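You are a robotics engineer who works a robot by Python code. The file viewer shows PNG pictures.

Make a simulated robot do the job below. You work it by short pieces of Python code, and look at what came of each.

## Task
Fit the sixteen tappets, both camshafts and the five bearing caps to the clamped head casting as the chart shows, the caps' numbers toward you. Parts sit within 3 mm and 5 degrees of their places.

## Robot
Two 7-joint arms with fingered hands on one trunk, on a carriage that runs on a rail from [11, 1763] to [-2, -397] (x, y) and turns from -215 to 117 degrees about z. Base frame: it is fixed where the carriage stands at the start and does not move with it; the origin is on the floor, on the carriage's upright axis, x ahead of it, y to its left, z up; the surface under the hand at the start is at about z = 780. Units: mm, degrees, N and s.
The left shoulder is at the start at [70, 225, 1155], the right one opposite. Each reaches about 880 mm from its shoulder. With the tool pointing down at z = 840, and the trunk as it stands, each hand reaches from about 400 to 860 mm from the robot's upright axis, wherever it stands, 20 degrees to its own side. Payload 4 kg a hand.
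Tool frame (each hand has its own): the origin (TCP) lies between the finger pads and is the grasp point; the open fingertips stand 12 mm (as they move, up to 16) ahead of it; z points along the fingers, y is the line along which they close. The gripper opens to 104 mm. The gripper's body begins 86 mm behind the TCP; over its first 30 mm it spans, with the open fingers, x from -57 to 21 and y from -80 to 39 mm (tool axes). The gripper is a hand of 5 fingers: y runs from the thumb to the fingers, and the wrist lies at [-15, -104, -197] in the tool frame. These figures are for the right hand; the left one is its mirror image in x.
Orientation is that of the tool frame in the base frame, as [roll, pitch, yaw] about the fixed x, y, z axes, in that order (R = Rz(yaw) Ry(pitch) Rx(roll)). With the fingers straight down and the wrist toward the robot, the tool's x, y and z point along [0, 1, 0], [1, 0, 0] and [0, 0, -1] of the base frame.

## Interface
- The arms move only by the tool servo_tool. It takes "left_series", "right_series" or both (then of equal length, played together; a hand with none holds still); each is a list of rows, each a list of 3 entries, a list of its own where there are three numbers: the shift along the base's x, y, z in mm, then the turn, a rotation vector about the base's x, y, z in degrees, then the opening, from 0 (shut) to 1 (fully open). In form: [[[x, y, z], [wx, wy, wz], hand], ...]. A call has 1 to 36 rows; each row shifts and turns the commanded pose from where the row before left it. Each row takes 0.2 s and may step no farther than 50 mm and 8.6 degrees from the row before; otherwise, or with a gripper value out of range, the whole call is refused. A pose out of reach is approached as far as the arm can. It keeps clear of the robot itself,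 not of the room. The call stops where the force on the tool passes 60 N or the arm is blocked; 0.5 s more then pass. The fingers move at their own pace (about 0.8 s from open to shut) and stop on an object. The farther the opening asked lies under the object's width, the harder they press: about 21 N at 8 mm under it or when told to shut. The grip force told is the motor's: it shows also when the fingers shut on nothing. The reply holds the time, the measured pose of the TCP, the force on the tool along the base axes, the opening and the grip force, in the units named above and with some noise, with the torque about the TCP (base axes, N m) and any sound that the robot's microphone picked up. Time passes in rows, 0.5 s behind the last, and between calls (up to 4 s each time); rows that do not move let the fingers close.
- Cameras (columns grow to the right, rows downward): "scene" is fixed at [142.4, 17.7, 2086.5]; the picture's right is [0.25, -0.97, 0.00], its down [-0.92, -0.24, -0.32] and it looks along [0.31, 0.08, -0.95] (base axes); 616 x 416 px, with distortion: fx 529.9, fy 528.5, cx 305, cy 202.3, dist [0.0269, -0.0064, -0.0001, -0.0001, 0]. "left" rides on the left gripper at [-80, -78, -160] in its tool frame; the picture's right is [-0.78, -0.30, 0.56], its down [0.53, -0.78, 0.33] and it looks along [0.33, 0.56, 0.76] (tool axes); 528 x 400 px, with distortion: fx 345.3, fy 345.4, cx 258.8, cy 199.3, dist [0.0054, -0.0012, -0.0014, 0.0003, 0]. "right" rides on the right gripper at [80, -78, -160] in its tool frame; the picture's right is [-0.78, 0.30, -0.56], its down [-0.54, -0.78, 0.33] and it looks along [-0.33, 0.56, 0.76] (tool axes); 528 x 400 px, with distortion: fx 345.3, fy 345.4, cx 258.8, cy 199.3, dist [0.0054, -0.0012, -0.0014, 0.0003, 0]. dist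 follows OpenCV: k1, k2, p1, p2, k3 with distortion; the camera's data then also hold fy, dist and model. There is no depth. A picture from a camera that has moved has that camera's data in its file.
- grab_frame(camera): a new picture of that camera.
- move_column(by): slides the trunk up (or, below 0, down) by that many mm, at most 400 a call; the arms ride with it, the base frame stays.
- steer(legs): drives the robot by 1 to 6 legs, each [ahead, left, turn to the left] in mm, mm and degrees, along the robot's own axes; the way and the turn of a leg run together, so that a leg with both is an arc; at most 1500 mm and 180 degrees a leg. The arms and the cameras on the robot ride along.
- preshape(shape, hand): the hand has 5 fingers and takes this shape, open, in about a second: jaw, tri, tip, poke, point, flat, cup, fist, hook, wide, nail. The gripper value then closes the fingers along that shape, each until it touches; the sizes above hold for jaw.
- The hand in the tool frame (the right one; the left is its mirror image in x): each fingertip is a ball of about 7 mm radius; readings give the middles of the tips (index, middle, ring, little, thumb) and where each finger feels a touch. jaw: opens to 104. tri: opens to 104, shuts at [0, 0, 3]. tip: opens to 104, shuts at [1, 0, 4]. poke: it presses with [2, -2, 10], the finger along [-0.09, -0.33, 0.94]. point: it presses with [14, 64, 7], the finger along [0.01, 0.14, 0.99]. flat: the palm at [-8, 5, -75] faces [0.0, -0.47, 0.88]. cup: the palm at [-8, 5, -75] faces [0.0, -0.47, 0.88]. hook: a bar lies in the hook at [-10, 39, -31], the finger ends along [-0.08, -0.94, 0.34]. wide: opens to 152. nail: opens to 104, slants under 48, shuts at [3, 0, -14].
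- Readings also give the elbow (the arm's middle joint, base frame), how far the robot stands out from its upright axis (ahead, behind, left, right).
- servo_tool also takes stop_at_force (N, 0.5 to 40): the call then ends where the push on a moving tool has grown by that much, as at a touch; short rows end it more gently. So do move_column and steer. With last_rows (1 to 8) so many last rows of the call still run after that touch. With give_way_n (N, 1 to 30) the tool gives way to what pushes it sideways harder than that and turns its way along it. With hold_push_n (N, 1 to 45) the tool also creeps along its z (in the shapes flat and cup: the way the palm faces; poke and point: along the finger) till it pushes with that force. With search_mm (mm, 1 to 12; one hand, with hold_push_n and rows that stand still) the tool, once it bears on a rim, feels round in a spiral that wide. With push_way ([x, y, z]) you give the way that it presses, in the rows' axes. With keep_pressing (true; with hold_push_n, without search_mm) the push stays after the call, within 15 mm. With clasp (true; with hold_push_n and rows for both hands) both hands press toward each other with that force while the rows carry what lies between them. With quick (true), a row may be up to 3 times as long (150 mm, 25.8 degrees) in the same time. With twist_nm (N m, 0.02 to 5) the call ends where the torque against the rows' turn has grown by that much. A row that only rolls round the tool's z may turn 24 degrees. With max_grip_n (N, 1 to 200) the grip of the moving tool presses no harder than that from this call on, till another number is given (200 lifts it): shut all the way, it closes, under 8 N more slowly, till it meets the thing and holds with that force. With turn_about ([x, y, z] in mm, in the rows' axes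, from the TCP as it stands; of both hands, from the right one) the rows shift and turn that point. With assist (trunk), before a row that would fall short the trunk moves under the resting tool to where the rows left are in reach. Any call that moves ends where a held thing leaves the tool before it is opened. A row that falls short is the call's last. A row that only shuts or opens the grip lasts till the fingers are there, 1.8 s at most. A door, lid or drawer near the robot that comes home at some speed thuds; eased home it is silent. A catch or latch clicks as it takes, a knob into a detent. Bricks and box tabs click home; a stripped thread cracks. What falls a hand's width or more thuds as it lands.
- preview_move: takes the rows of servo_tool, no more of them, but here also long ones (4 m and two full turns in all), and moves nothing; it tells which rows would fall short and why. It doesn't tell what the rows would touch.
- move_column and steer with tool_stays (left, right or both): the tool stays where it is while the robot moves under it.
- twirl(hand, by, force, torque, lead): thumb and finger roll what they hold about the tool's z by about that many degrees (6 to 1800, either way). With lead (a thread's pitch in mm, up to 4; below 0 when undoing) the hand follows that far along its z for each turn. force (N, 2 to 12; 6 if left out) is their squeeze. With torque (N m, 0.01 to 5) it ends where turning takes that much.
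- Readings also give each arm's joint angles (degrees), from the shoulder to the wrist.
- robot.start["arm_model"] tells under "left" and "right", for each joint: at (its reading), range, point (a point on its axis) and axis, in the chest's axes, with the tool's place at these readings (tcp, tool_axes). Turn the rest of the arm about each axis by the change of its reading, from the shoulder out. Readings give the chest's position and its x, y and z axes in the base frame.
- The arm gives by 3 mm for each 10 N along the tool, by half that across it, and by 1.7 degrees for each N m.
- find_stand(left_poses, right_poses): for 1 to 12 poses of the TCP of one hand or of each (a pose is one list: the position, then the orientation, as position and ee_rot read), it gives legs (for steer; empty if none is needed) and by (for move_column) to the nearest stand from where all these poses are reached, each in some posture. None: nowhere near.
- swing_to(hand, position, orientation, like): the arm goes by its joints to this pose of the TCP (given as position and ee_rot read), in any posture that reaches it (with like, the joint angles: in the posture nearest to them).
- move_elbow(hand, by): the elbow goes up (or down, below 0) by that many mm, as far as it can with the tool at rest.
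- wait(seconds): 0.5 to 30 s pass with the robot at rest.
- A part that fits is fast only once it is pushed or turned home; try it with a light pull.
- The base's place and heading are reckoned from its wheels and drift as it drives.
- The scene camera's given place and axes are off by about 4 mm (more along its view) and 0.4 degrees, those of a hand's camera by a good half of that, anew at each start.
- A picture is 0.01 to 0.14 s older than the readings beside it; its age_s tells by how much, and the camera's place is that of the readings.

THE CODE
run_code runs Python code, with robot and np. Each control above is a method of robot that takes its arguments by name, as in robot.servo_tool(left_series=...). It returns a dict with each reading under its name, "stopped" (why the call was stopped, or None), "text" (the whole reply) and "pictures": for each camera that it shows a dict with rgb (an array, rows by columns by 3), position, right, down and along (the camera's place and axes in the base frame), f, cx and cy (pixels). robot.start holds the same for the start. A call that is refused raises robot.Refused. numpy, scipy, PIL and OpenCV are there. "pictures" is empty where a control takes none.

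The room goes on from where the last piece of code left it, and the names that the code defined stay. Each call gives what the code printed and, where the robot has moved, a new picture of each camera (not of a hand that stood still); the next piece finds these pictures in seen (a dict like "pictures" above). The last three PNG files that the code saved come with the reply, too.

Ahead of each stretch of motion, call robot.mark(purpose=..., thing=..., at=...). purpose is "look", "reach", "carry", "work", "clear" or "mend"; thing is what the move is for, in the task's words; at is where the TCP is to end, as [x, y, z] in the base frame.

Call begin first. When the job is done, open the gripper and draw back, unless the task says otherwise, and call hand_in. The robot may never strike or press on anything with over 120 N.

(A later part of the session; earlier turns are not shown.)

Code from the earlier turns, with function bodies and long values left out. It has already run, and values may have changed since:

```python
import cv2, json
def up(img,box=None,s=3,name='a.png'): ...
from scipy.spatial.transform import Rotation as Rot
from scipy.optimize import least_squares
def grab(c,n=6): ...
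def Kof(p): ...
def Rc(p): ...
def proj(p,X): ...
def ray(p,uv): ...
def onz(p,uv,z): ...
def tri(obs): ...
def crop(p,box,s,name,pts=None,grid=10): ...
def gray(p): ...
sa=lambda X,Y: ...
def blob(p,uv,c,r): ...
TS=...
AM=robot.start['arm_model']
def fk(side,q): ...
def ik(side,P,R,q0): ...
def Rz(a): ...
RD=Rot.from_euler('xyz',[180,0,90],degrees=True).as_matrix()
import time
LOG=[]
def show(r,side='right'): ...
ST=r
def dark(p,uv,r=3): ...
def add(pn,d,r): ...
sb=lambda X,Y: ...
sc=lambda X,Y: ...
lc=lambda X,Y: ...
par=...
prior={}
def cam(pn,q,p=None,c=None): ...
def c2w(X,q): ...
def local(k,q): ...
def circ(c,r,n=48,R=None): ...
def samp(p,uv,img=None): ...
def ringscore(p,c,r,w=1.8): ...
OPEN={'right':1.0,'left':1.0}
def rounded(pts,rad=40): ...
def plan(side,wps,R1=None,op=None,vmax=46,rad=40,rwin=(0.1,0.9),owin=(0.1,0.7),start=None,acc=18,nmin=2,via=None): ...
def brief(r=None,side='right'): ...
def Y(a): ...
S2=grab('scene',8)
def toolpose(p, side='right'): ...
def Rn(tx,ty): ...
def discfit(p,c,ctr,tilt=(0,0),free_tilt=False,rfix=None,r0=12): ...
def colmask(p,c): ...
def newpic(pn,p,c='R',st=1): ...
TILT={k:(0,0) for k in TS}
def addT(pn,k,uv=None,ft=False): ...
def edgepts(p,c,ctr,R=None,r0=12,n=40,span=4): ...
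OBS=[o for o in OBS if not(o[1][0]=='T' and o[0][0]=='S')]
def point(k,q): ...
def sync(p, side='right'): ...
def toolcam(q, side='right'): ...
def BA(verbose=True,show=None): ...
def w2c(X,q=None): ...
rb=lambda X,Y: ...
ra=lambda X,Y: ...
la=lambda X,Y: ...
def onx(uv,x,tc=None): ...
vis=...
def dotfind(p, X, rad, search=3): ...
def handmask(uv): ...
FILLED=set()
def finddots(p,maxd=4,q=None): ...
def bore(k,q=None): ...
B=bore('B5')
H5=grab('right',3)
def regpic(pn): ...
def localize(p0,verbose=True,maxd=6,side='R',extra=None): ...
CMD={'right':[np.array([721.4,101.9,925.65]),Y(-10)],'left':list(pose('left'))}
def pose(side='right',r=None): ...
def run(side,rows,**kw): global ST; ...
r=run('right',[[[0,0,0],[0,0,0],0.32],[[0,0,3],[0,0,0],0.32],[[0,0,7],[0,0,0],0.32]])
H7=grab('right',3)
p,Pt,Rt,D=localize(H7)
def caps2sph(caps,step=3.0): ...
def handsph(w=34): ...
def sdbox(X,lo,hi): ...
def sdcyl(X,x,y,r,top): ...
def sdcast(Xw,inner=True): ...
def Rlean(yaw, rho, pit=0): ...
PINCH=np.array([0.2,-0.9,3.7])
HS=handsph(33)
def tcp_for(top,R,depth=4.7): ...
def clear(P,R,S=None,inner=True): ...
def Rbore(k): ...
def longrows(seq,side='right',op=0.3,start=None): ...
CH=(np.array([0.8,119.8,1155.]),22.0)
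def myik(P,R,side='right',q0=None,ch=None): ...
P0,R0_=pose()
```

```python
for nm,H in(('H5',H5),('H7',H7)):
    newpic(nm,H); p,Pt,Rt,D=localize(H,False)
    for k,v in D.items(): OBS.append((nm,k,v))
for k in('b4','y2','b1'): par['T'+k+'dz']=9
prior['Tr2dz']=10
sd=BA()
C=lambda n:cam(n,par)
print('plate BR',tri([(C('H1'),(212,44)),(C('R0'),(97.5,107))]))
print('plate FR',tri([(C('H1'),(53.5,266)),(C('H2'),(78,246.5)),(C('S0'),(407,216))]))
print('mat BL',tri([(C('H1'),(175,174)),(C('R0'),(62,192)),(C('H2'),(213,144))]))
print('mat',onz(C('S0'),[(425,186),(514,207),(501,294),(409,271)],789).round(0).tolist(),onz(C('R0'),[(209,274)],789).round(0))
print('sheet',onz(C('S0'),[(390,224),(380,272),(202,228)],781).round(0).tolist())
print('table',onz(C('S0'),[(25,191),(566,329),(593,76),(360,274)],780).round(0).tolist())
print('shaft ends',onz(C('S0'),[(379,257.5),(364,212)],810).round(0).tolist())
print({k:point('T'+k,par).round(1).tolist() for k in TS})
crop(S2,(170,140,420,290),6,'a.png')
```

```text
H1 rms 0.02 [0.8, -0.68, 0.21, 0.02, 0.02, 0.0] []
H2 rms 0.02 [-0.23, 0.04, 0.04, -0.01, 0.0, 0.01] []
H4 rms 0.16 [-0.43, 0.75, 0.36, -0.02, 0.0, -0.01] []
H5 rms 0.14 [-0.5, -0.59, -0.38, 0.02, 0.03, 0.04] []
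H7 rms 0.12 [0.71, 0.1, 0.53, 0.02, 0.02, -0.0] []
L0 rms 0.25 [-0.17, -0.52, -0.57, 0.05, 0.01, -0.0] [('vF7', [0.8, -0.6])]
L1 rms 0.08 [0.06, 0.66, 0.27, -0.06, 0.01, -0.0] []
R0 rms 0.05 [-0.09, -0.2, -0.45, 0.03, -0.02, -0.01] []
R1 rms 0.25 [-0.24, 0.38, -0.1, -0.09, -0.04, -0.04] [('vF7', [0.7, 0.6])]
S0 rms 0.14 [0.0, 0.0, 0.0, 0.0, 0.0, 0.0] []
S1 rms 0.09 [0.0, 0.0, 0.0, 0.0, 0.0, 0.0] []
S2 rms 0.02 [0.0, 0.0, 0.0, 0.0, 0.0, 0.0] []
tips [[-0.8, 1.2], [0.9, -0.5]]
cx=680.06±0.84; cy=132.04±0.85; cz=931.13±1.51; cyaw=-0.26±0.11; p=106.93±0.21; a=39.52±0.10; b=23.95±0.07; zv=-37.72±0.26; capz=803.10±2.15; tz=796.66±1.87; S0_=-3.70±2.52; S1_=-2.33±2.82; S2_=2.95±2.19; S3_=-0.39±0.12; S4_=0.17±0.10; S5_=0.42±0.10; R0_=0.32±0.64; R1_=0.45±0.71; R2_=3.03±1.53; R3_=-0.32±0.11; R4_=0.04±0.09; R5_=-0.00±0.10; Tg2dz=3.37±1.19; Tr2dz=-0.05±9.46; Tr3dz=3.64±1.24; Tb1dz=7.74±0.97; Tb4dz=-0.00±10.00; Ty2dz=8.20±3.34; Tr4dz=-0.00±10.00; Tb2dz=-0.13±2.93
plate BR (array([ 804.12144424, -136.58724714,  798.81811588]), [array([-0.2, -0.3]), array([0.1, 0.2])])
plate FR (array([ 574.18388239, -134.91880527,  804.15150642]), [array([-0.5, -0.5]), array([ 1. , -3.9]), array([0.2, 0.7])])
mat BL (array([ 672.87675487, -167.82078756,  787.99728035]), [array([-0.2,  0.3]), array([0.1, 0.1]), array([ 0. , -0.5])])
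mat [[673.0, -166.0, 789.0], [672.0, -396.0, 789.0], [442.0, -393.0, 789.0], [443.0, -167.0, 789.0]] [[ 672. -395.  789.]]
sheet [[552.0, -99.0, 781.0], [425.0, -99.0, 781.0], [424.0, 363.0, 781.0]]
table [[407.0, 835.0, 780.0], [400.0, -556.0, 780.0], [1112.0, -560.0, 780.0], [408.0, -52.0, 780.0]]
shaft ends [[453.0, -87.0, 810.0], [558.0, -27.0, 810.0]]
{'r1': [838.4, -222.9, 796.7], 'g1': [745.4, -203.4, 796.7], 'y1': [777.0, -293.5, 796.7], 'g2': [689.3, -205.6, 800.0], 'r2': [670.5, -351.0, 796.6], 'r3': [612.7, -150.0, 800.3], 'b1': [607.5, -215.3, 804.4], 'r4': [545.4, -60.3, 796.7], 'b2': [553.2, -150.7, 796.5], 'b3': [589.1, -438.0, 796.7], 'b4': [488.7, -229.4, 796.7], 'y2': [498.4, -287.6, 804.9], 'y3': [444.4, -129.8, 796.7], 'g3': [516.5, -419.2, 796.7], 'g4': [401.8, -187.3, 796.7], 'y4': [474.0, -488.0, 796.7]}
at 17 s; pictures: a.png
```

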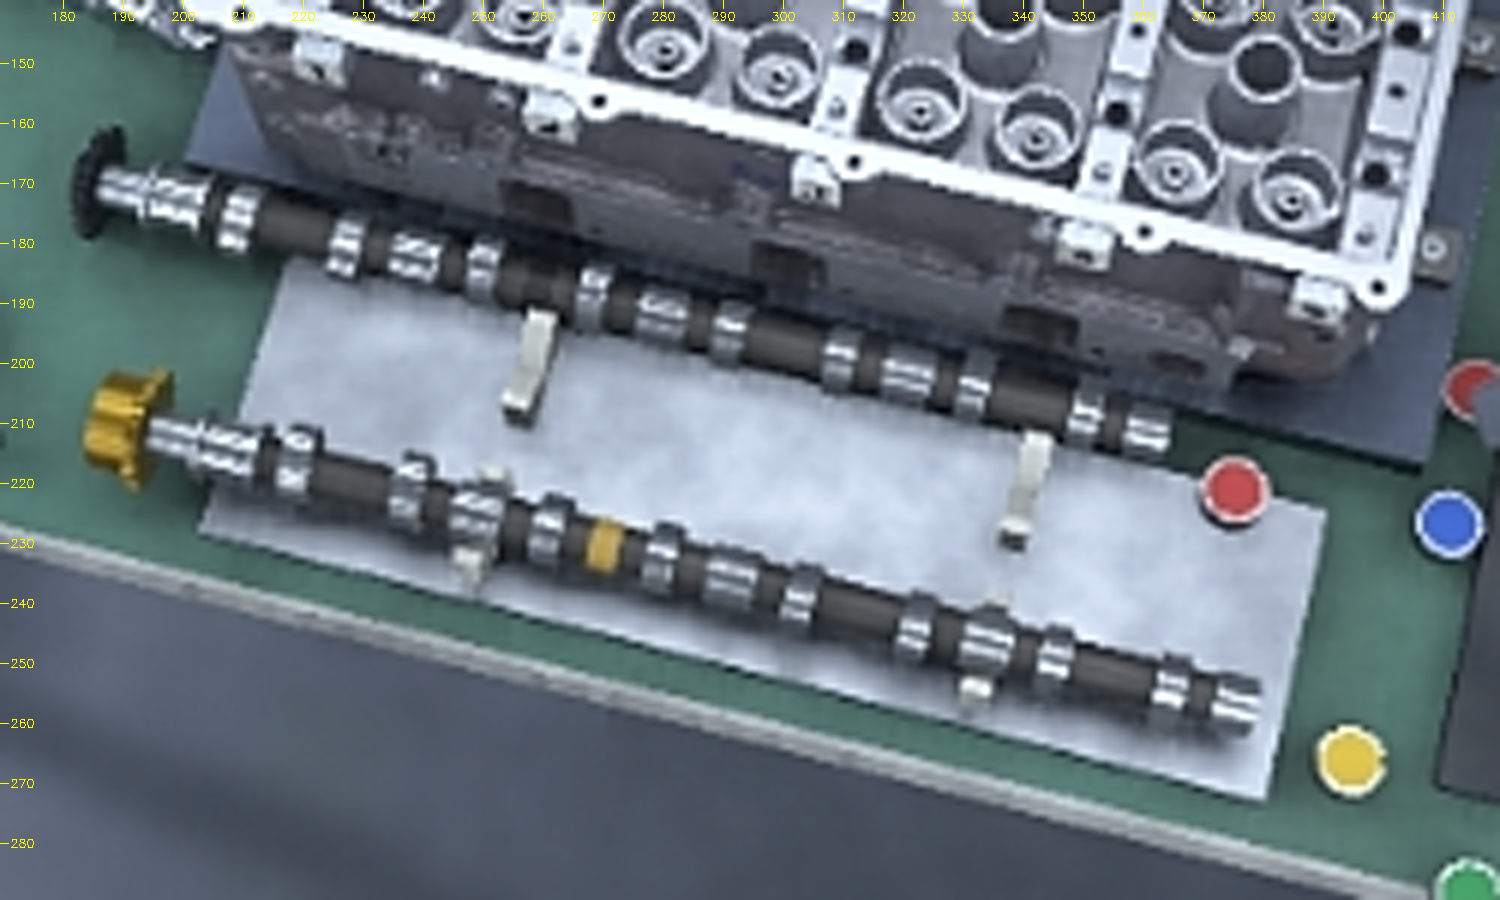

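```python
LEFT=set(TS)-{'b1'}
TOP={k:point('T'+k,par) for k in TS}
def settop(k,z):
    o=cam('S0',par)['position']; d=TOP[k]-o; TOP[k]=o+d*(z-o[2])/d[2]
settop('b4',804.6); settop('r2',804.6)
TILT.update(g2=(0,21.2),r3=(-12.8,1.0))
def sdenv(X,skip=None):
    D={'cast':np.min(list(sdcast(X,False).values())+[sdbox(X,(592,-100,700),(790,370,942))],0),
       'plate':np.min([sdbox(X,(574,-136,700),(804,400,799)),sdbox(X,(648,-132,700),(682,-100,818)),sdbox(X,(748,-132,700),(782,-100,818))],0),
       'mat':sdbox(X,(442,-396,700),(673,-167,788.3)),'table':sdbox(X,(401,-558,740),(1112,835,780.5)),
       'shaft':np.min([sdbox(X,(434,-88,700),(472,430,835)),sdbox(X,(540,-28,700),(578,480,818))],0)}
    D['tap']=np.min([sdcyl(X,TOP[k][0],TOP[k][1],14+(4 if k in('g2','r3') else 0),TOP[k][2]+(4 if k in('g2','r3') else 0)) for k in LEFT if k!=skip]+[np.full(len(X),99.)],0)
    return D
def pickpose(k,yaw,rho,depth=4.5):
    Rt=Rn(*TILT[k]); R_=Rt@Rlean(yaw,rho); return TOP[k]-Rt[:,2]*depth-R_@PINCH,R_,Rt[:,2]
HO=handsph(42)
def pickclear(k,yaw,rho):
    P_,R_,n=pickpose(k,yaw,rho); X=P_+HO[:,:3]@R_.T
    c={}
    for dz in(0,25,50):
        for kk,v in sdenv(X+n*dz,k).items(): c[kk]=min(c.get(kk,99),float((v-HO[:,3]).min()))
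    return c
# fast analytic-free IK margin
def fkj(side,q):
    m=AM[side]; R=np.eye(3); t=np.zeros(3); pts=[];ax=[]
    for i in range(7):
        a=AXN[side][i]; p=PTN[side][i]; pts.append(R@p+t); ax.append(R@a)
        th=np.radians(q[i]-m['at'][i]); K=KN[side][i]; Ri=np.eye(3)+np.sin(th)*K+(1-np.cos(th))*K@K
        t=R@(p-Ri@p)+t; R=R@Ri
    P_=R@np.array(m['tcp'])+t; ax=np.array(ax); pts=np.array(pts)
    return P_,R@TA[side],pts,np.r_[np.cross(ax,P_-pts).T,ax.T*300]*np.pi/180
AXN={s:np.array(AM[s]['axis'])/np.linalg.norm(AM[s]['axis'],axis=1)[:,None] for s in AM}; PTN={s:np.array(AM[s]['point']) for s in AM}
KN={s:[np.cross(np.eye(3),a) for a in AXN[s]] for s in AM}; TA={s:np.array(AM[s]['tool_axes']).T for s in AM}
def ik(side,P,R,q0,n=40):
    rg=np.array(AM[side]['range']); mid=rg.mean(1); h=(rg[:,1]-rg[:,0])/2; q=np.array(q0,float)
    for it in range(n):
        p,r,pts,J=fkj(side,q); E=R@r.T; w=cv2.Rodrigues(E)[0].ravel(); e=np.r_[P-p,w*300]
        u=(q-mid)/h; g=3*u**5; Hh=(15*u**4+0.3)/h**2
        dq=np.linalg.solve(J.T@J+np.diag(Hh*4+0.02),J.T@e-4*g/h)
        dq*=min(1,15/(np.abs(dq).max()+1e-9)); q=np.clip(q+dq,rg[:,0],rg[:,1])
    return q,np.linalg.norm(e),np.min(np.minimum(q-rg[:,0],rg[:,1]-q))
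t0=time.time(); FE={}
q0=[45,85,-65,105,-125,50,-120]
for k in sorted(LEFT):
    print(k,TOP[k].round(0))
    for rho in(0,-30,30):
        out=[]
        for yaw in(-60,-45,-26,-10,7,26,45):
            c=pickclear(k,yaw,rho); P_,R_,n=pickpose(k,yaw,rho); q,e,mg=myik(P_,R_,q0=q0); q2,e2,mg2=myik(P_+[0,0,70],R_,q0=q)
            cc={a:b+(2.5 if a in('table','mat') else 0) for a,b in c.items()}; w=min(cc,key=cc.get)
            FE[k,rho,yaw]=(cc[w],w,max(e,e2),min(mg,mg2))
            out.append(f"{yaw}:"+('--' if max(e,e2)>2 else f"m{min(mg,mg2):.0f}")+('' if cc[w]>5 else f'({w}{cc[w]:.0f})'))
        print('   ',rho,' '.join(out))
print(time.time()-t0)
```

```text
b2 [ 553. -151.  797.]
    0 -60:m14(mat-1) -45:m18(mat-1) -26:m14(mat1) -10:m12(tap-6) 7:m14(tap-7) 26:m23(plate-8) 45:--(plate-10)
    -30 -60:--(mat-1) -45:--(mat-1) -26:--(mat1) -10:m7(tap-2) 7:m30(tap-9) 26:--(plate-7) 45:--(plate-10)
    30 -60:m5(cast-65) -45:m5(cast-37) -26:m9(cast-23) -10:m9(cast-17) 7:m1(cast-5) 26:--(plate-10) 45:--(plate-9)
b3 [ 589. -438.  797.]
    0 -60:m36 -45:m35 -26:m35 -10:m4 7:-- 26:-- 45:--
    -30 -60:m5 -45:m28 -26:m33 -10:-- 7:-- 26:-- 45:--
    30 -60:m24 -45:m27 -26:m21 -10:m14 7:m5 26:m13 45:m7
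b4 [ 487. -228.  805.]
    0 -60:m10 -45:m8 -26:m6 -10:m3 7:m11 26:m20 45:--
    -30 -60:--(tap1) -45:-- -26:m13 -10:m22 7:m23 26:-- 45:--
    30 -60:--(cast-27) -45:m3 -26:m12 -10:m4 7:-- 26:-- 45:--
g1 [ 745. -203.  797.]
    0 -60:m28(cast-2) -45:m26(cast-2) -26:m28(cast-2) -10:m36(tap-2) 7:m15(tap-4) 26:--(tap2) 45:--
    -30 -60:m11 -45:m15(tap4) -26:m41(tap-4) -10:m9(tap-6) 7:--(tap-2) 26:-- 45:--
    30 -60:m19(cast-38) -45:m24(cast-39) -26:m23(cast-65) -10:m18(cast-65) 7:m15(cast-62) 26:m13(cast-23) 45:--(tap3)
g2 [ 689. -206.  800.]
    0 -60:m19(cast-21) -45:m25(cast-10) -26:m34(table1) -10:m29(tap-8) 7:m6(tap-9) 26:--(tap-0) 45:--(table3)
    -30 -60:m35 -45:m44(table3) -26:m53(table1) -10:m19(tap0) 7:--(tap-10) 26:--(tap-9) 45:--(tap-1)
    30 -60:m9(cast-49) -45:m15(cast-45) -26:m22(cast-67) -10:m29(cast-50) 7:m14(cast-33) 26:--(cast-18) 45:--(table3)
g3 [ 516. -419.  797.]
    0 -60:m28(mat-1) -45:m21(mat0) -26:m22 -10:m25 7:m23 26:-- 45:--(mat-0)
    -30 -60:m6(mat-1) -45:m22(mat0) -26:m29 -10:m31 7:-- 26:-- 45:--(mat-0)
    30 -60:m27(mat-1) -45:m27(mat0) -26:m15 -10:m3 7:-- 26:m7(mat5) 45:m8(mat-0)
g4 [ 402. -187.  797.]
    0 -60:-- -45:-- -26:-- -10:-- 7:-- 26:m4 45:m10
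    -30 -60:-- -45:-- -26:m1 -10:m8 7:m16(mat5) 26:m21 45:--
    30 -60:-- -45:-- -26:-- -10:--(mat5) 7:--(mat5) 26:-- 45:--
r1 [ 838. -223.  797.]
    0 -60:m27 -45:m34 -26:m39 -10:m20 7:-- 26:-- 45:--
    -30 -60:m19 -45:m31 -26:m29 -10:-- 7:-- 26:-- 45:--
    30 -60:-- -45:--(cast-8) -26:m12(cast-24) -10:m29(cast-27) 7:m21(cast-43) 26:m0(cast-21) 45:--
r2 [ 667. -349.  805.]
    0 -60:m32 -45:m32 -26:m39 -10:m27 7:-- 26:-- 45:--
    -30 -60:m10 -45:m14 -26:m0 -10:-- 7:-- 26:-- 45:--
    30 -60:m19 -45:m25 -26:m20 -10:m17 7:m16 26:m16 45:--
r3 [ 613. -150.  800.]
    0 -60:m8(cast-44) -45:m14(cast-35) -26:m13(cast-28) -10:m14(cast-24) 7:m21(cast-19) 26:m18(cast-20) 45:--(cast-22)
    -30 -60:--(plate-16) -45:--(plate-12) -26:m2(plate-5) -10:m17(plate2) 7:m28(plate4) 26:--(plate-7) 45:--(cast-17)
    30 -60:m5(cast-98) -45:m6(cast-97) -26:m8(cast-68) -10:m10(cast-62) 7:m3(cast-51) 26:m0(cast-45) 45:m5(cast-37)
r4 [545. -60. 797.]
    0 -60:m9(cast0) -45:m13(cast-10) -26:m12(cast-18) -10:m10(cast-18) 7:m12(cast-18) 26:m16(cast-19) 45:m5(cast-27)
    -30 -60:--(shaft4) -45:--(plate-4) -26:--(cast-14) -10:--(cast-17) 7:m11(cast-16) 26:--(cast-20) 45:--(cast-33)
    30 -60:m8(cast-65) -45:m7(cast-35) -26:m8(cast-27) -10:m11(cast-19) 7:m4(cast-18) 26:--(cast-16) 45:--(shaft-16)
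y1 [ 777. -293.  797.]
    0 -60:m31 -45:m32 -26:m39 -10:m21 7:-- 26:-- 45:--
    -30 -60:m20 -45:m34 -26:m20 -10:-- 7:-- 26:-- 45:--
    30 -60:-- -45:m27 -26:m26(cast-20) -10:m22(cast-13) 7:m19 26:-- 45:--
y2 [ 498. -288.  805.]
    0 -60:m17 -45:m15 -26:m8 -10:m10 7:m23 26:m20 45:--
    -30 -60:-- -45:m3 -26:m21 -10:m25 7:-- 26:-- 45:--
    30 -60:m5(cast3) -45:m13 -26:m14 -10:m4 7:-- 26:-- 45:m2
y3 [ 444. -130.  797.]
    0 -60:m1(shaft0) -45:-- -26:-- -10:-- 7:-- 26:m3 45:m9(shaft1)
    -30 -60:-- -45:-- -26:-- -10:m5 7:m13 26:m22 45:--
    30 -60:m2(shaft-15) -45:m1(shaft-11) -26:m0(shaft3) -10:-- 7:--(shaft3) 26:--(shaft-9) 45:--(shaft-15)
y4 [ 474. -488.  797.]
    0 -60:m26 -45:m22 -26:m23 -10:m24 7:m26 26:-- 45:--
    -30 -60:m16 -45:m24 -26:m32 -10:m37 7:-- 26:-- 45:--
    30 -60:m37 -45:m27 -26:m11 -10:-- 7:m5 26:m14 45:m5
12.431368350982666
at 17 s; pictures: none, as the robot has not moved
```

```python
pc=cam('H1',par); Rcm=Rc(pc); box=np.array([[a,b,c] for a in(-12,12) for b in(-12,12) for c in(-24,0)])@Rcm+pc['position']
crop(S2,(400,180,500,250),12,'a.png',proj(cam('S2',par),np.r_[box,[pc['position']]]))
def scan(k,rhos,yaws):
    print(k)
    for rho in rhos:
        out=[]
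        for yaw in yaws:
            c=pickclear(k,yaw,rho); P_,R_,n=pickpose(k,yaw,rho); q,e,mg=myik(P_,R_,q0=q0); q2,e2,mg2=myik(P_+[0,0,70],R_,q0=q)
            cc={a:b+(2.5 if a in('table','mat') else 0) for a,b in c.items()}; w=min(cc,key=cc.get)
            out.append(f"{yaw}:"+('--' if max(e,e2)>2 else f"m{min(mg,mg2):.0f}")+f'({w}{cc[w]:.0f})')
        print('   ',rho,' '.join(out))
scan('r4',(0,-8,-15,-22),(-100,-90,-80,-70,-60,-50))
scan('r3',(-15,-22,-30),(-12,-6,0,6,12))
scan('g2',(0,-10,-20),(-50,-42,-35,-26,-20))
for k in('B3','B8','B1','B6'):
    print(k)
    for rho in(-8,-15,-22,-30):
        res=[]
        for yaw in range(-30,31,3):
            R_=Rlean(yaw,rho); c=clear(tcp_for(bore(k)+[0,0,13.5],R_),R_); res.append((min(c.values()),yaw,min(c,key=c.get)))
        print('  ',rho,max(res))
```

```text
r4
    0 -100:m8(shaft-13) -90:m8(shaft-14) -80:m8(shaft-9) -70:m8(shaft-3) -60:m9(cast0) -50:m11(cast-7)
    -8 -100:m7(shaft-14) -90:m7(shaft-12) -80:m7(shaft-7) -70:m8(shaft-1) -60:m11(plate2) -50:m14(plate-4)
    -15 -100:m6(shaft-14) -90:m6(shaft-10) -80:m7(shaft-6) -70:m9(shaft-1) -60:m12(plate3) -50:m9(plate-3)
    -22 -100:m5(shaft-14) -90:m5(shaft-9) -80:m6(shaft-5) -70:m9(shaft-0) -60:m6(plate4) -50:m2(plate-2)
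r3
    -15 -12:m16(plate1) -6:m21(plate4) 0:m26(plate7) 6:m31(plate4) 12:m32(plate-0)
    -22 -12:m16(plate1) -6:m22(plate4) 0:m31(plate7) 6:m34(plate4) 12:m26(plate1)
    -30 -12:m14(plate2) -6:m24(plate4) 0:m33(plate7) 6:m31(plate4) 12:m14(plate1)
g2
    0 -50:m23(cast-14) -42:m26(cast-8) -35:m29(cast-3) -26:m34(table1) -20:m36(tap-1)
    -10 -50:m28(table4) -42:m32(table3) -35:m36(table2) -26:m40(table1) -20:m42(table1)
    -20 -50:m35(table4) -42:m41(table3) -35:m45(table2) -26:m49(table1) -20:m42(table1)
B3
   -8 (6.4, -15, 'ped')
   -15 (6.3, -18, 'ped')
   -22 (5.3, -18, 'tube')
   -30 (2.8, -27, 'ped')
B8
   -8 (4.0, 0, 'back')
   -15 (0.4, 3, 'right')
   -22 (-4.5, 9, 'right')
   -30 (-10.3, 21, 'right')
B1
   -8 (5.8, -12, 'back')
   -15 (5.9, -15, 'tube')
   -22 (4.8, -18, 'ped')
   -30 (2.6, -24, 'ped')
B6
   -8 (4.0, 0, 'back')
   -15 (4.4, -3, 'back')
   -22 (1.5, 3, 'ped')
   -30 (-2.6, -9, 'ped')
at 17 s; pictures: a.png
```

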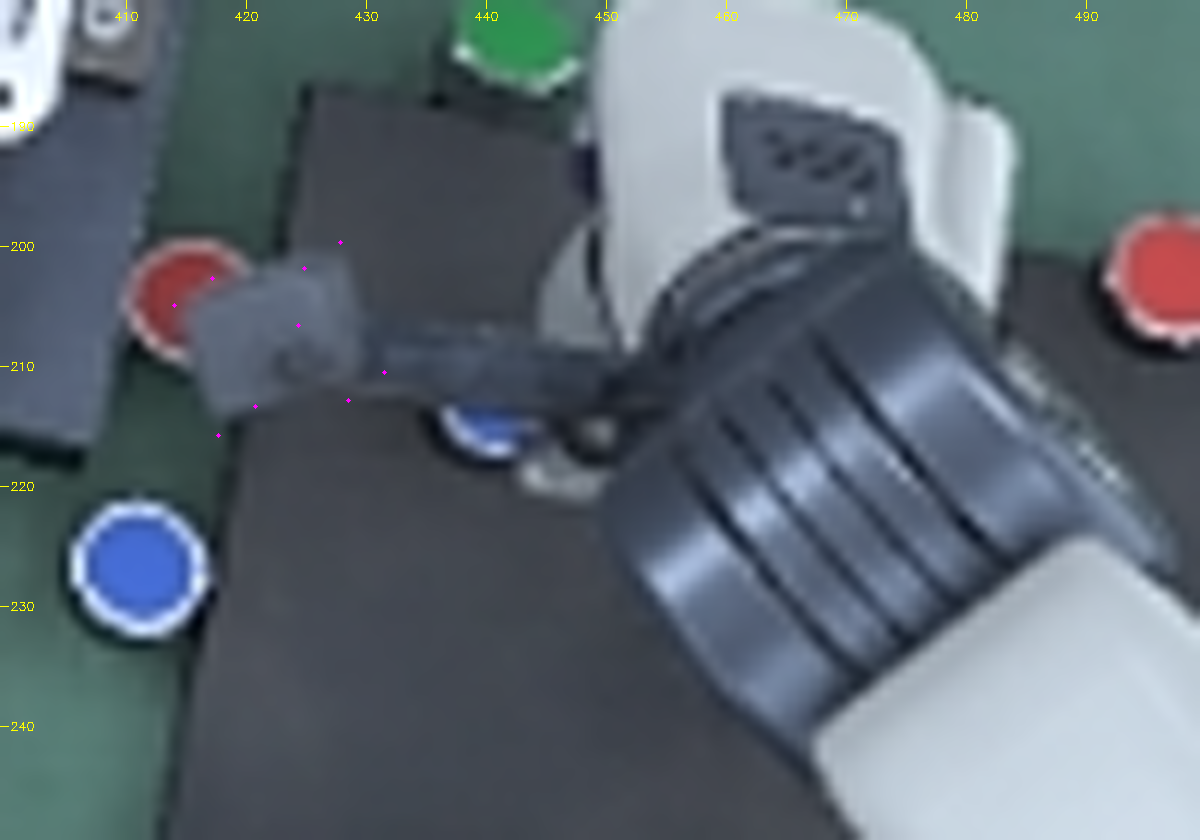

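```python
ZT,ZM=796.7,804.6
def sweep(Ps,Rs,S,skip=None,sub=3):
    worst={}
    for i in range(len(Ps)-1):
        for t in np.arange(1,sub+1)/sub:
            P_=Ps[i]*(1-t)+Ps[i+1]*t; R_=Rot.from_rotvec(t*Rot.from_matrix(Rs[i+1]@Rs[i].T).as_rotvec()).as_matrix()@Rs[i]
            X=P_+S[:,:3]@R_.T; D=sdenv(X,skip); D['cast']=np.min(list(sdcast(X).values())+[sdbox(X,(592,-100,700),(790,370,900))],0)
            for k,v in D.items():
                m=float((v-S[:,3]).min())
                if m<worst.get(k,(1e9,))[0]: worst[k]=(round(m,1),i)
    return {k:v for k,v in worst.items() if v[0]<15}
def arc(side,tgt,R1,op,n0=(0,0,1),n1=(0,0,1),zs=992,s0=45,s1=45,mid=None,**kw):
    P0,R0_=pose(side); n0=np.array(n0,float); n1=np.array(n1,float)
    a=P0+n0*min(50,max(zs-P0[2],1)) ; b=tgt+n1*min(50,max(zs-tgt[2],1))
    A=np.r_[a[:2],zs]; Bp=np.r_[b[:2],zs]
    w=([a] if abs(n0[2])<.999 else [])+[A]+(mid or [])+[Bp]+([b] if abs(n1[2])<.999 else [])+[tgt]
    L=np.linalg.norm(np.diff(rounded([P0]+w,kw.get('rad',45)),axis=0),axis=1).sum()
    kw.setdefault('rad',45)
    return plan(side,w,R1,op,rwin=(s0/L,1-s1/L),owin=(s0/L,0.8),**kw)
def okprev(rows,side='right'):
    t=robot.preview_move(**{side+'_series':rows})['text']
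    if not t.startswith('every'): print('PREVIEW',t.split('fingertips at')[0][:700]); return False
    return True
NAME={'r':'red tappet','g':'green tappet','b':'blue tappet','y':'yellow tappet'}
JOB={}
def reach(k,yaw,rho,h=38,go=True,minclear=1.0,**kw):
    P_,R_,n=pickpose(k,yaw,rho); tgt=P_+n*h
    rows,Ps,Rs=arc('right',tgt,R_,0.41,n1=n,s1=kw.pop('s1',25),**kw)
    w=sweep(Ps,Rs,handsph(36),k); print('reach',k,len(rows),'rows; clearance',w)
    if not okprev(rows) or not go or min([v[0] for v in w.values()]+[99])<minclear: return False
    JOB.update(k=k,yaw=yaw,rho=rho)
    robot.mark(purpose='reach',thing=NAME[k[0]],at=P_.round(1).tolist())
    r=run('right',rows); brief(); return not r['stopped']
def look():
    H=grab('right',3); Pp,Rp=toolpose(H); Pr,Rr=pose('right',ST)
    H['position']=H['position']+(Pr-Pp)/2   # mean of the two noisy readings
    return H
def measure(save='a.png',ft=True):
    k=JOB['k']; H=look(); p=cam(None,par,H,'R'); Pt,Rt=toolpose(H)
    c,rr,tl,s_,n=discfit(p,k[0],TOP[k],TILT[k],free_tilt=ft)
    print('meas',k,'c',c.round(1),'vs prior',(c-TOP[k]).round(1),'r',round(rr,2),'tilt',tl.round(1),'sd',round(s_,2),n,'| actual-cmd',(Pt-CMD['right'][0]).round(1))
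    JOB.update(c=c,Pt=Pt,Rt=Rt,H=H,r=rr,tl=tl,sd=s_)
    if save: uv=proj(p,c)[0].astype(int); crop(H,(max(uv[0]-90,0),max(uv[1]-100,0),min(uv[0]+110,528),min(uv[1]+80,400)),4,save,proj(p,circ(c,14,24,Rn(*tl))),grid=0)
    return c,rr,tl,s_
reach('b4',0,-30) and measure()
```

```text
reach b4 15 rows; clearance {'cast': (7.6, 0)}
stop None | t 21.2 P [487.8, -232.3, 840.0] [-179.8, -29.9, 89.5] F [-0.4, -0.5, 0.4] w 42.8 g 0.1
   * right joints allow a turn about the tool's z of [360.0, 0.0]
meas b4 c [ 487.8 -228.2  804.6] vs prior [ 1.2 -0.3  0. ] r 12.07 tilt [0.5 2.2] sd 0.39 40 | actual-cmd [ 0.2 -1.6 -0.8]
at 21 s; pictures: scene, right, a.png
```

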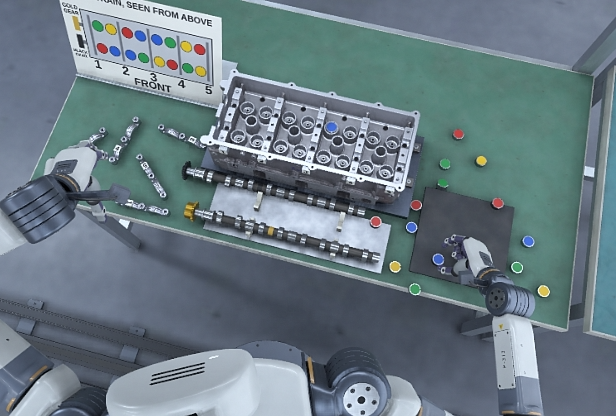

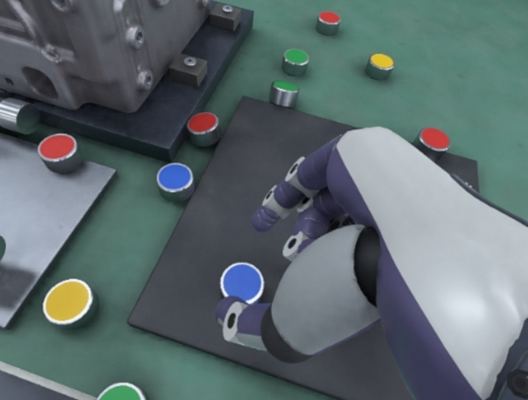

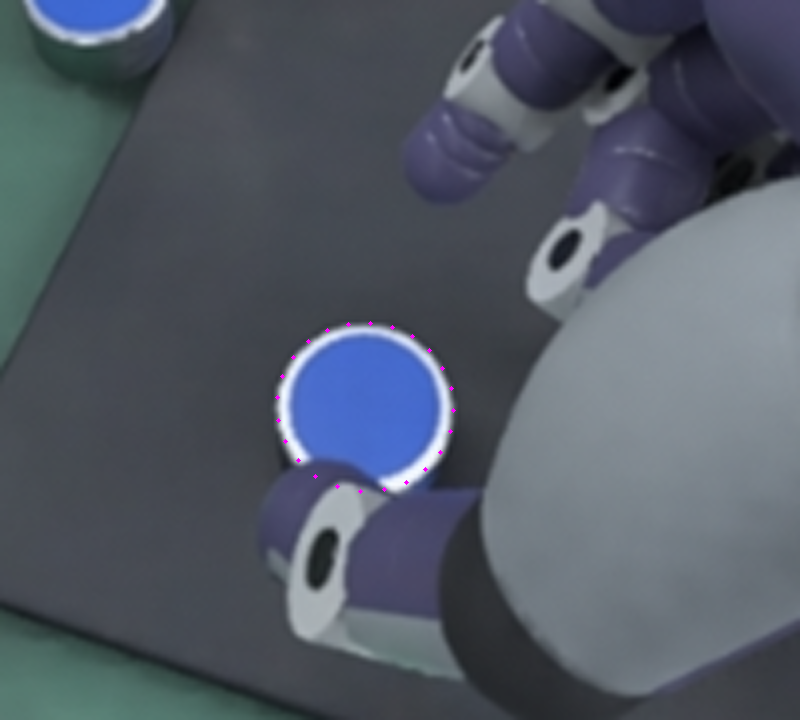

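```python
def discfit(p,c,ctr,tilt=(0,0),free_tilt=False,rfix=None,r0=12):
    ctr=np.array(ctr,float); tilt=np.array(tilt,float); r=rfix or r0
    for it in range(3):
        E=edgepts(p,c,ctr,Rn(*tilt),r,n=60,span=6 if it==0 else 3); d=ray(p,E); o=np.array(p['position'])
        def un(x):
            C=np.array([x[0],x[1],x[2] if rfix else ctr[2]]); rr=rfix or x[2]
            return C,rr,(x[3:5] if free_tilt and it else tilt)
        def f(x):
            C,rr,tl=un(x); n=Rn(*tl)[:,2]; X=o+d*(((C-o)@n)/(d@n))[:,None]
            return np.linalg.norm(X-C,axis=1)-rr
        x0=[ctr[0],ctr[1],ctr[2] if rfix else r]+(list(tilt) if free_tilt and it else [])
        s=least_squares(f,x0,loss='soft_l1',f_scale=.15); s=least_squares(f,s.x,loss='cauchy',f_scale=.1); ctr,r,tilt=un(s.x)
    ok=np.abs(s.fun)<.3
    return ctr,r,np.array(tilt),np.std(s.fun[ok]),int(ok.sum())
newpic('H8',JOB['H'])
for k in('r1','g1','y1','g2','r3','b2','r4','y3','b4','r2'): print(k,addT('H8',k,{'r2':(433,139)}.get(k),True))
add('H8',dict(X2=(190.5,62)),2.0)
sd=BA()
TOP.update({k:point('T'+k,par) for k in LEFT}); print({k:v.round(1).tolist() for k,v in TOP.items()})
```

```text
r1 (array([ 838.3, -222.9,  796.7]), np.float64(11.59), array([0.1, 0.5]), np.float64(0.08), 60)
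g1 (array([ 745.9, -203.4,  796.7]), np.float64(11.67), array([-0.2, -0.1]), np.float64(0.07), 60)
y1 (array([ 777.5, -293.3,  796.7]), np.float64(11.79), array([-0.3,  0.3]), np.float64(0.07), 60)
g2 (array([ 690.2, -205.6,  800. ]), np.float64(11.79), array([ 0.1, 20.4]), np.float64(0.11), 60)
r3 (array([ 613.6, -150.1,  800.3]), np.float64(11.79), array([-12.6,   0.1]), np.float64(0.06), 60)
b2 (array([ 554.2, -150.8,  796.5]), np.float64(12.23), array([0.2, 0.1]), np.float64(0.04), 60)
r4 (array([548.7, -53.6, 796.7]), np.float64(12.25), array([-0. ,  0.8]), np.float64(0.07), 60)
y3 (array([ 445.1, -130.2,  796.7]), np.float64(11.88), array([-0.2,  0.2]), np.float64(0.04), 60)
b4 (array([ 490.4, -227.6,  796.7]), np.float64(12.48), array([-0.2, -0.9]), np.float64(0.05), 53)
r2 (array([ 678.3, -352.8,  796.6]), np.float64(12.37), array([-0.1,  0.4]), np.float64(0.05), 60)
H1 rms 0.04 [0.91, -0.9, 0.38, 0.02, 0.02, 0.0] []
H2 rms 0.03 [-0.09, -0.22, 0.24, -0.01, 0.0, 0.01] []
H4 rms 0.16 [-0.44, 0.75, 0.34, -0.02, 0.0, -0.01] []
H5 rms 0.14 [-0.5, -0.6, -0.4, 0.02, 0.02, 0.04] []
H7 rms 0.12 [0.71, 0.1, 0.51, 0.02, 0.02, -0.0] []
H8 rms 0.04 [-0.26, 0.38, -0.44, 0.0, 0.0, 0.01] []
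L0 rms 0.25 [-0.17, -0.52, -0.55, 0.05, 0.01, -0.0] [('vF7', [0.8, -0.6])]
L1 rms 0.08 [0.09, 0.67, 0.25, -0.06, 0.01, -0.01] []
R0 rms 0.05 [-0.13, -0.18, -0.38, 0.02, -0.03, -0.01] []
R1 rms 0.25 [-0.24, 0.41, -0.04, -0.09, -0.04, -0.04] [('vF7', [0.7, 0.6])]
S0 rms 0.14 [0.0, 0.0, 0.0, 0.0, 0.0, 0.0] []
S1 rms 0.09 [0.0, 0.0, 0.0, 0.0, 0.0, 0.0] []
S2 rms 0.06 [0.0, 0.0, 0.0, 0.0, 0.0, 0.0] []
tips [[-0.7, 1.2], [1.0, -0.5]]
cx=680.03±0.80; cy=132.08±0.75; cz=931.15±1.18; cyaw=-0.21±0.10; p=106.90±0.20; a=39.51±0.10; b=23.94±0.06; zv=-37.68±0.25; capz=803.15±1.88; tz=796.85±1.38; S0_=-3.30±2.42; S1_=-2.28±2.79; S2_=3.32±2.15; S3_=-0.38±0.12; S4_=0.16±0.10; S5_=0.37±0.09; R0_=0.27±0.61; R1_=0.60±0.66; R2_=3.02±1.25; R3_=-0.27±0.10; R4_=0.03±0.08; R5_=-0.03±0.09; Tg2dz=3.66±0.63; Tr2dz=8.40±0.87; Tr3dz=3.85±0.63; Tb1dz=7.73±0.84; Tb4dz=7.10±2.87; Ty2dz=8.28±3.11; Tr4dz=7.49±1.02; Tb2dz=0.01±0.68
{'r1': [838.6, -222.6, 796.8], 'g1': [745.6, -203.2, 796.8], 'y1': [777.3, -293.1, 796.8], 'g2': [689.4, -205.4, 800.5], 'r2': [667.6, -348.4, 805.2], 'r3': [612.9, -149.9, 800.7], 'b1': [607.5, -215.3, 804.4], 'r4': [543.4, -59.8, 804.3], 'b2': [553.5, -150.7, 796.9], 'b3': [589.7, -437.8, 796.8], 'b4': [487.3, -227.9, 804.0], 'y2': [498.8, -287.5, 805.1], 'y3': [444.5, -130.1, 796.8], 'g3': [517.0, -419.1, 796.8], 'g4': [402.2, -187.4, 796.8], 'y4': [474.7, -487.9, 796.8]}
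at 21 s; pictures: none, as the robot has not moved
```

```python
for k in('b4','y2','r2','r4'): TOP[k][2]=804.8
_sdenv=sdenv
def sdenv(X,skip=None):
    D=_sdenv(X,skip); D['mat']=np.minimum(D['mat'],sdbox(X,(423,-99,700),(550,363,788.3))); return D
def grasp(bias=(0,0,0),depth=4.5,save='b.png'):
    k=JOB['k']; c=JOB['c']; Pc,Rcmd=pose(); n=Rn(*TILT[k])[:,2]
    d=(c-n*depth-JOB['Rt']@PINCH+bias)-JOB['Pt']
    along=d@n; lat=d-along*n
    rows,Ps,Rs=plan('right',[Pc+lat+n*along*.45,Pc+d],acc=10,rad=12)
    rows+= [[[0,0,0],[0,0,0],0.0]]
    r=run('right',rows,max_grip_n=10); brief()
    ok=not r['stopped'] and 20<r['right_grip_width']<29 and r['right_grasp_force']>6
    H=look(); p=cam(None,par,H,'R'); Pt,Rt=toolpose(H)
    # tappet in the tool: its height from the commanded step and the readings
    zrel=0.5*((c-JOB['Pt']-d)[2]+(c-Pt)[2])
    c0=Pt+(c-JOB['Pt']-d); c0[2]=Pt[2]+zrel
    c2,rr,tl,s_,n_=discfit(p,k[0],c0,TILT[k],free_tilt=True)
    JOB.update(off=Rt.T@(c2-Pt),ntool=Rt.T@Rn(*tl)[:,2],r1=rr,G=H)
    print('held',ok,'off',JOB['off'].round(2),'r',round(rr,2),'tilt',tl.round(1),'n',n_,'moved',(c2-c).round(1))
    if save: crop(H,(180,170,330,345),4,save,grid=0)
    if ok: LEFT.discard(k)
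    return ok
measure(None,False); grasp(); print(ST['right_fingertips'])
```

```text
meas b4 c [ 487.6 -228.1  804.8] vs prior [ 0.3 -0.2  0. ] r 12.05 tilt [0. 0.] sd 0.05 53 | actual-cmd [ 0.2 -1.6 -0.8]
  resync [ 0.2 -1.7 27.4]
stop None | t 21.9 P [488.4, -230.3, 831.6] [-179.9, -30.0, 89.4] F [-0.6, 0.3, 0.5] w 42.8 g 0.1
   * right hand out of reach, approached as far as the arm can row 2 (row 2: joint 7 at its end (1 is at the shoulder); short by 11.0 mm and 0.0 degrees)
   * right joints allow a turn about the tool's z of [360.0, 0.0]
held False off [-5.45 -7.29 11.65] r 11.11 tilt [-0.3 -0.5] n 54 moved [-6.2 -0.5 14.2]
[[0.0, 27.6, 4.1], [-8.0, -3.5, -46.8], [-25.0, -7.4, -54.8], [-36.8, -8.7, -62.4], [0.4, -28.4, 3.5]]
at 22 s; pictures: scene, right, b.png
```

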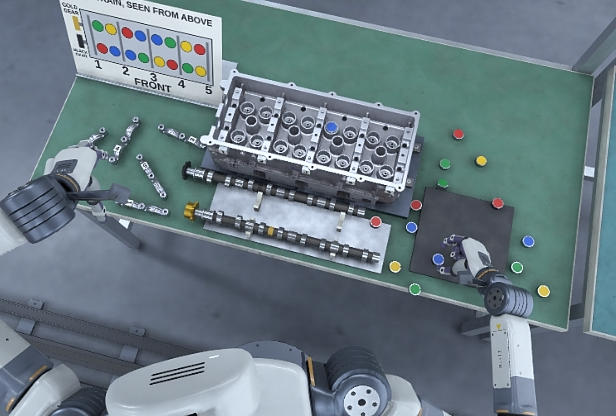

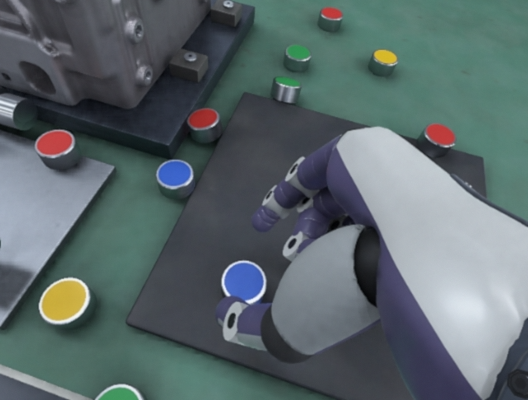

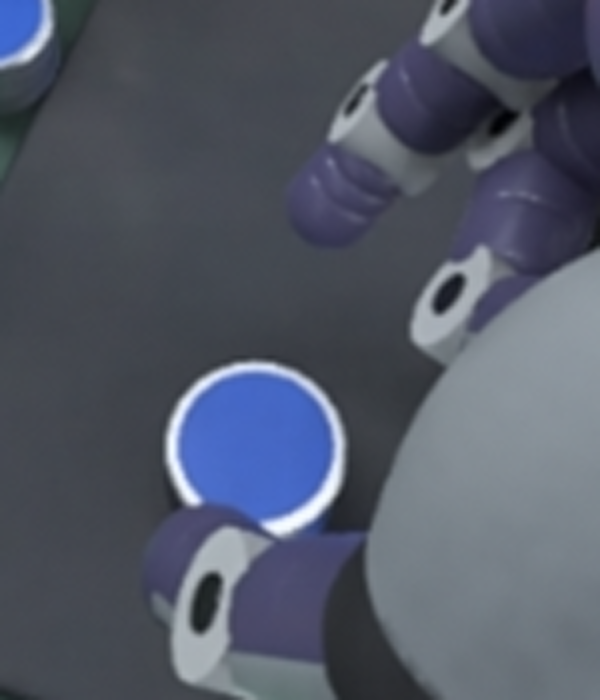

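```python
print(LOG[-1].split('right_position')[1])
q=ST['right_joint angles']
P_,R_,n=pickpose('b4',0,-30); print(myik(P_,R_,q0=q))
for yaw in(0,-10,-20,-26,10):
    P_,R_,n=pickpose('b4',yaw,-30)
    rows,Ps,Rs=plan('right',[P_],R_,acc=10,rwin=(0,0.8))
    print(yaw,robot.preview_move(right_series=rows)['text'].split('right fingertips')[0][:600])
```

```text
: [488.4, -230.3, 831.6]
right_ee_rot: [-179.9, -30.0, 89.4]
right_contact_force: [-0.6, 0.3, 0.5]
right_ft_torque: [0.01, 0.01, 0.02]
right_grip_width: 42.8
right_grasp_force: 0.1
right_shape: tip
right_fingertips: [[0.0, 27.6, 4.1], [-8.0, -3.5, -46.8], [-25.0, -7.4, -54.8], [-36.8, -8.7, -62.4], [0.4, -28.4, 3.5]]
right_joint angles: [118.9, 134.4, -127.2, 113.4, -88.6, 43.7, -172.7]
right_elbow: [64.7, -369.5, 1034.9]
right hand out of reach, approached as far as the arm can: row 2 (row 2: joint 7 at its end (1 is at the shoulder); short by 11.0 mm and 0.0 degrees)
right joints allow a turn about the tool's z of: [360.0, 0.0]
trunk travel left (down, up): [-651.0, 289.0]
robot x, y, heading: [-3.9, 121.4, 22.2]
stands out: [824.0, 396.0, 1772.0, 729.0]
chest position: [0.1, 119.8, 1156.8]
chest axes: [[0.9274, 0.3741, -0.0001], [-0.3741, 0.9274, 0.0001], [0.0001, 0.0, 1.0]]
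(array([ 113.30289655,  129.90359062, -131.65337051,  110.38932203,
        -83.07470474,   33.91179299, -172.        ]), np.float64(28.596426260478818), np.float64(0.0))
0 right hand would fall short: row 2 (row 2: joint 7 at its end (1 is at the shoulder); short by 10.0 mm and 0.0 degrees; another posture of the arm reaches the last pose; with assist the robot looks for a place from which the rows are in reach)

-10 every row is in reach

-20 every row is in reach

-26 every row is in reach

10 right hand would fall short: row 1, 2 (row 1: joint 7 at its end (1 is at the shoulder); short by 7.0 mm and 3.0 degrees; another posture of the arm reaches the last pose; with assist the robot looks for a place from which the rows are in reach)
at 22 s; pictures: scene
```

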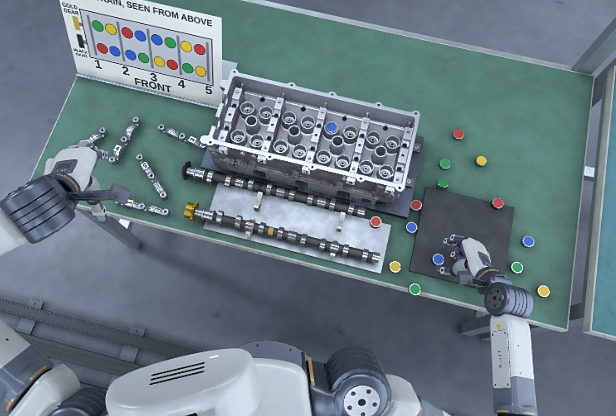

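```python
def arcpts(P0,R0_,tgt,R1,zs=992,n0=(0,0,1)):
    # coarse version of an arc for previews
    a=P0+np.array(n0)*45; A=np.r_[a[:2],zs]; Bp=np.r_[tgt[:2],zs]
    L=[np.linalg.norm(A-a),np.linalg.norm(Bp-A),max(zs-tgt[2]-45,0)]; f=np.cumsum(L)/sum(L)
    rv=Rot.from_matrix(R1@R0_.T).as_rotvec(); Rf=lambda t:Rot.from_rotvec(rv*t).as_matrix()@R0_
    return [(a,R0_),(A,Rf(f[0])),(Bp,Rf(f[1])),(tgt+[0,0,45],R1),(tgt,R1)]
def placepose(b,yaw,rho,h=13.5):
    R_=Rlean(yaw,rho); return tcp_for(bore(b)+[0,0,h],R_,4.5),R_
def grasp(bias=(0,0,0),depth=4.5,save='b.png',yaw=None,go=True):
    k=JOB['k']; c=JOB['c']; Pc,Rcmd=pose(); n=Rn(*TILT[k])[:,2]
    R1=Rcmd if yaw is None else pickpose(k,yaw,JOB['rho'])[1]; Rt1=R1@Rcmd.T@JOB['Rt']
    d=(c-n*depth-Rt1@PINCH+bias)-JOB['Pt']
    along=d@n; lat=d-along*n
    rows,Ps,Rs=plan('right',[Pc+lat+n*along*.45,Pc+d],R1,acc=10,rad=12,rwin=(0,0.75))
    rows+= [[[0,0,0],[0,0,0],0.0]]
    if not okprev(rows) or not go: return False
    r=run('right',rows,max_grip_n=10); brief()
    ok=not r['stopped'] and 20<r['right_grip_width']<29 and r['right_grasp_force']>6
    H=look(); p=cam(None,par,H,'R'); Pt,Rt=toolpose(H)
    zrel=0.5*((c-JOB['Pt']-d)[2]+(c-Pt)[2])
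    c0=Pt+(c-JOB['Pt']-d); c0[2]=Pt[2]+zrel
    c2,rr,tl,s_,n_=discfit(p,k[0],c0,TILT[k],free_tilt=True)
    JOB.update(off=Rt.T@(c2-Pt),ntool=Rt.T@Rn(*tl)[:,2],r1=rr,G=H)
    print('held',ok,'off',JOB['off'].round(2),'r',round(rr,2),'tilt',tl.round(1),'n',n_,'moved',(c2-c).round(1),'tips',r['right_fingertips'][0],r['right_fingertips'][4])
    if save: crop(H,(180,170,330,345),4,save,grid=0)
    if ok: LEFT.discard(k)
    return ok
OPEN['right']=0.41
P_,R_,n=pickpose('b4',-12,-30); Pb,Rb=placepose('F3',26,-30)
ok=okprev(longrows([(P_,R_)]+arcpts(P_,R_,Pb,Rb))); print(ok)
if ok:
    measure(None,False); grasp(yaw=-12); print(ST['right_joint angles'])
```

```text
True
meas b4 c [ 486.7 -227.8  804.8] vs prior [-0.6  0.2  0. ] r 11.96 tilt [0. 0.] sd 0.05 54 | actual-cmd [0.3 0.5 0.2]
stop None | t 24.6 P [486.9, -229.5, 804.7] [-179.6, -30.1, 77.2] F [0.5, 0.4, 0.8] w 23.7 g 10.3
   * right_touch [[-0.4, 12.9, 3.4], None, None, None, [-0.3, -15.0, 1.5]]
   * right joints allow a turn about the tool's z of [360.0, 0.0]
held True off [ 1.98 -0.86  0.25] r 12.19 tilt [0.8 0.9] n 56 moved [-0.8  0.   0.6] tips [0.1, 16.8, 3.3] [0.3, -21.0, 3.2]
[109.5, 131.7, -132.3, 117.0, -106.6, 27.0, -146.9]
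at 25 s; pictures: scene, right, b.png
```

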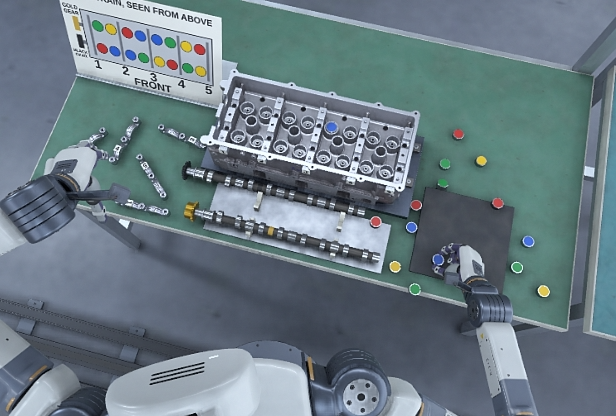

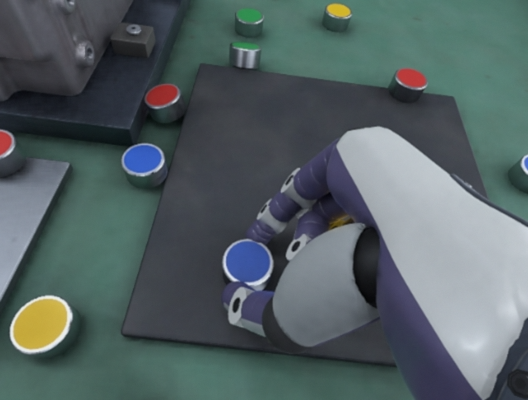

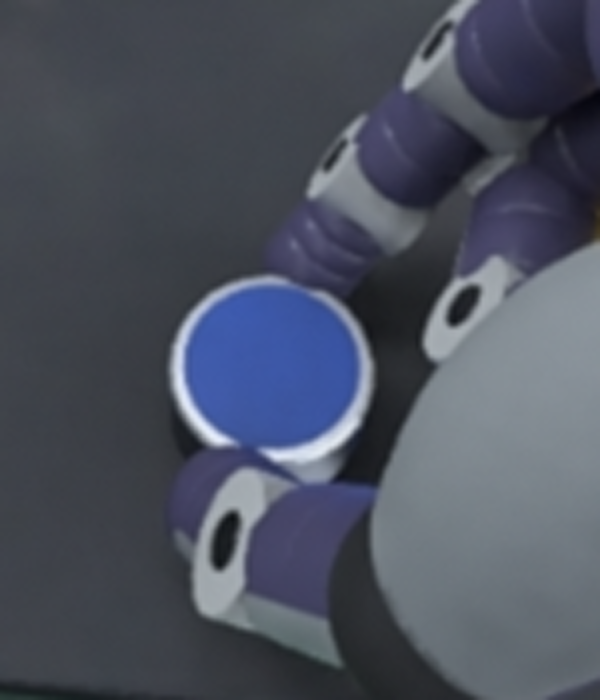

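```python
def withtap(S,off,nt):
    pts=[]
    Rr=Rot.align_vectors([nt],[[0,0,1]])[0].as_matrix()
    for dz in(3,13): pts+=[np.r_[x,3] for x in circ(off-nt*dz,11,12,Rr)]
    return np.r_[S,np.array(pts)]
def carry(b,yaw,rho,h=24,go=True,minclear=1.0,**kw):
    k=JOB['k']; R_=Rlean(yaw,rho); n0=Rn(*TILT[k])[:,2]
    tgt=bore(b)+[0,0,h]-R_@JOB['off']
    rows,Ps,Rs=arc('right',tgt,R_,0.0,n0=kw.pop('n0',n0),s0=kw.pop('s0',50),s1=kw.pop('s1',42),**kw)
    w=sweep(Ps[1:],Rs[1:],withtap(handsph(28),JOB['off'],JOB['ntool']),k); print('carry',b,len(rows),'rows; clearance',w)
    if not okprev(rows+[[[0,0,-12],[0,0,0],0]]) or not go or min([v[0] for v in w.values()]+[99])<minclear: return False
    JOB.update(b=b)
    robot.mark(purpose='carry',thing=NAME[k[0]],at=(tgt-[0,0,h-13.5]).round(1).tolist())
    r=run('right',rows); brief(); return not r['stopped'] and 20<r['right_grip_width']<29
def aim(save='a.png'):
    k=JOB['k']; b=JOB['b']; H=look(); p,Pt,Rt,D=localize(H); B=bore(b)
    n=Rt@JOB['ntool']; tl0=np.degrees([-n[1],n[0]])
    c,rr,tl,s_,n_=discfit(p,k[0],Pt+Rt@JOB['off'],tl0,free_tilt=True)
    bot=c-Rn(*tl)[:,2]*15; e=np.r_[(0.75*bot+0.25*c-B)[:2],(c-B)[2]]
    print('aim',b,'err',e.round(2),'off',(Rt.T@(c-Pt)).round(2),'r',round(rr,2),'tilt',tl.round(1),'n',n_,'| actual-cmd',(Pt-CMD['right'][0]).round(1))
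    JOB.update(e=e,A=H,D=D,atl=tl,an=n_)
    if save: crop(H,(0,0,528,400),3,save,proj(p,np.r_[circ(B,16.5,36),circ(bot,14,24,Rn(*tl)),vis(p,[point(kk,par) for kk in D]+[B])]),grid=0)
    return e
carry('F3',26,-30) and aim()
```

```text
carry F3 18 rows; clearance {'cast': (3.0, 16)}
stop None | t 28.9 P [641.9, 209.7, 929.7] [-180.0, -30.4, 115.3] F [0.4, 1.0, 0.1] w 24.1 g 10.3
   * right_touch [[-0.6, 13.5, 3.6], None, None, None, [-0.5, -15.0, 2.1]]
   * right joints allow a turn about the tool's z of [160.0, -10.0]
loc [-0.17  0.53 -0.28 -0.02  0.18 -0.12] ['vB1', 'vB2', 'vF1', 'vF2', 'P1', 'P2', 'h1', 'B1', 'B2', 'F1', 'F2'] rms 0.4
aim F3 err [-0.49  1.76 25.7 ] off [ 1.65 -0.58  0.05] r 12.13 tilt [0.7 1.6] n 54 | actual-cmd [-0.6  1.8  1.7]
at 29 s; pictures: scene, right, a.png
```

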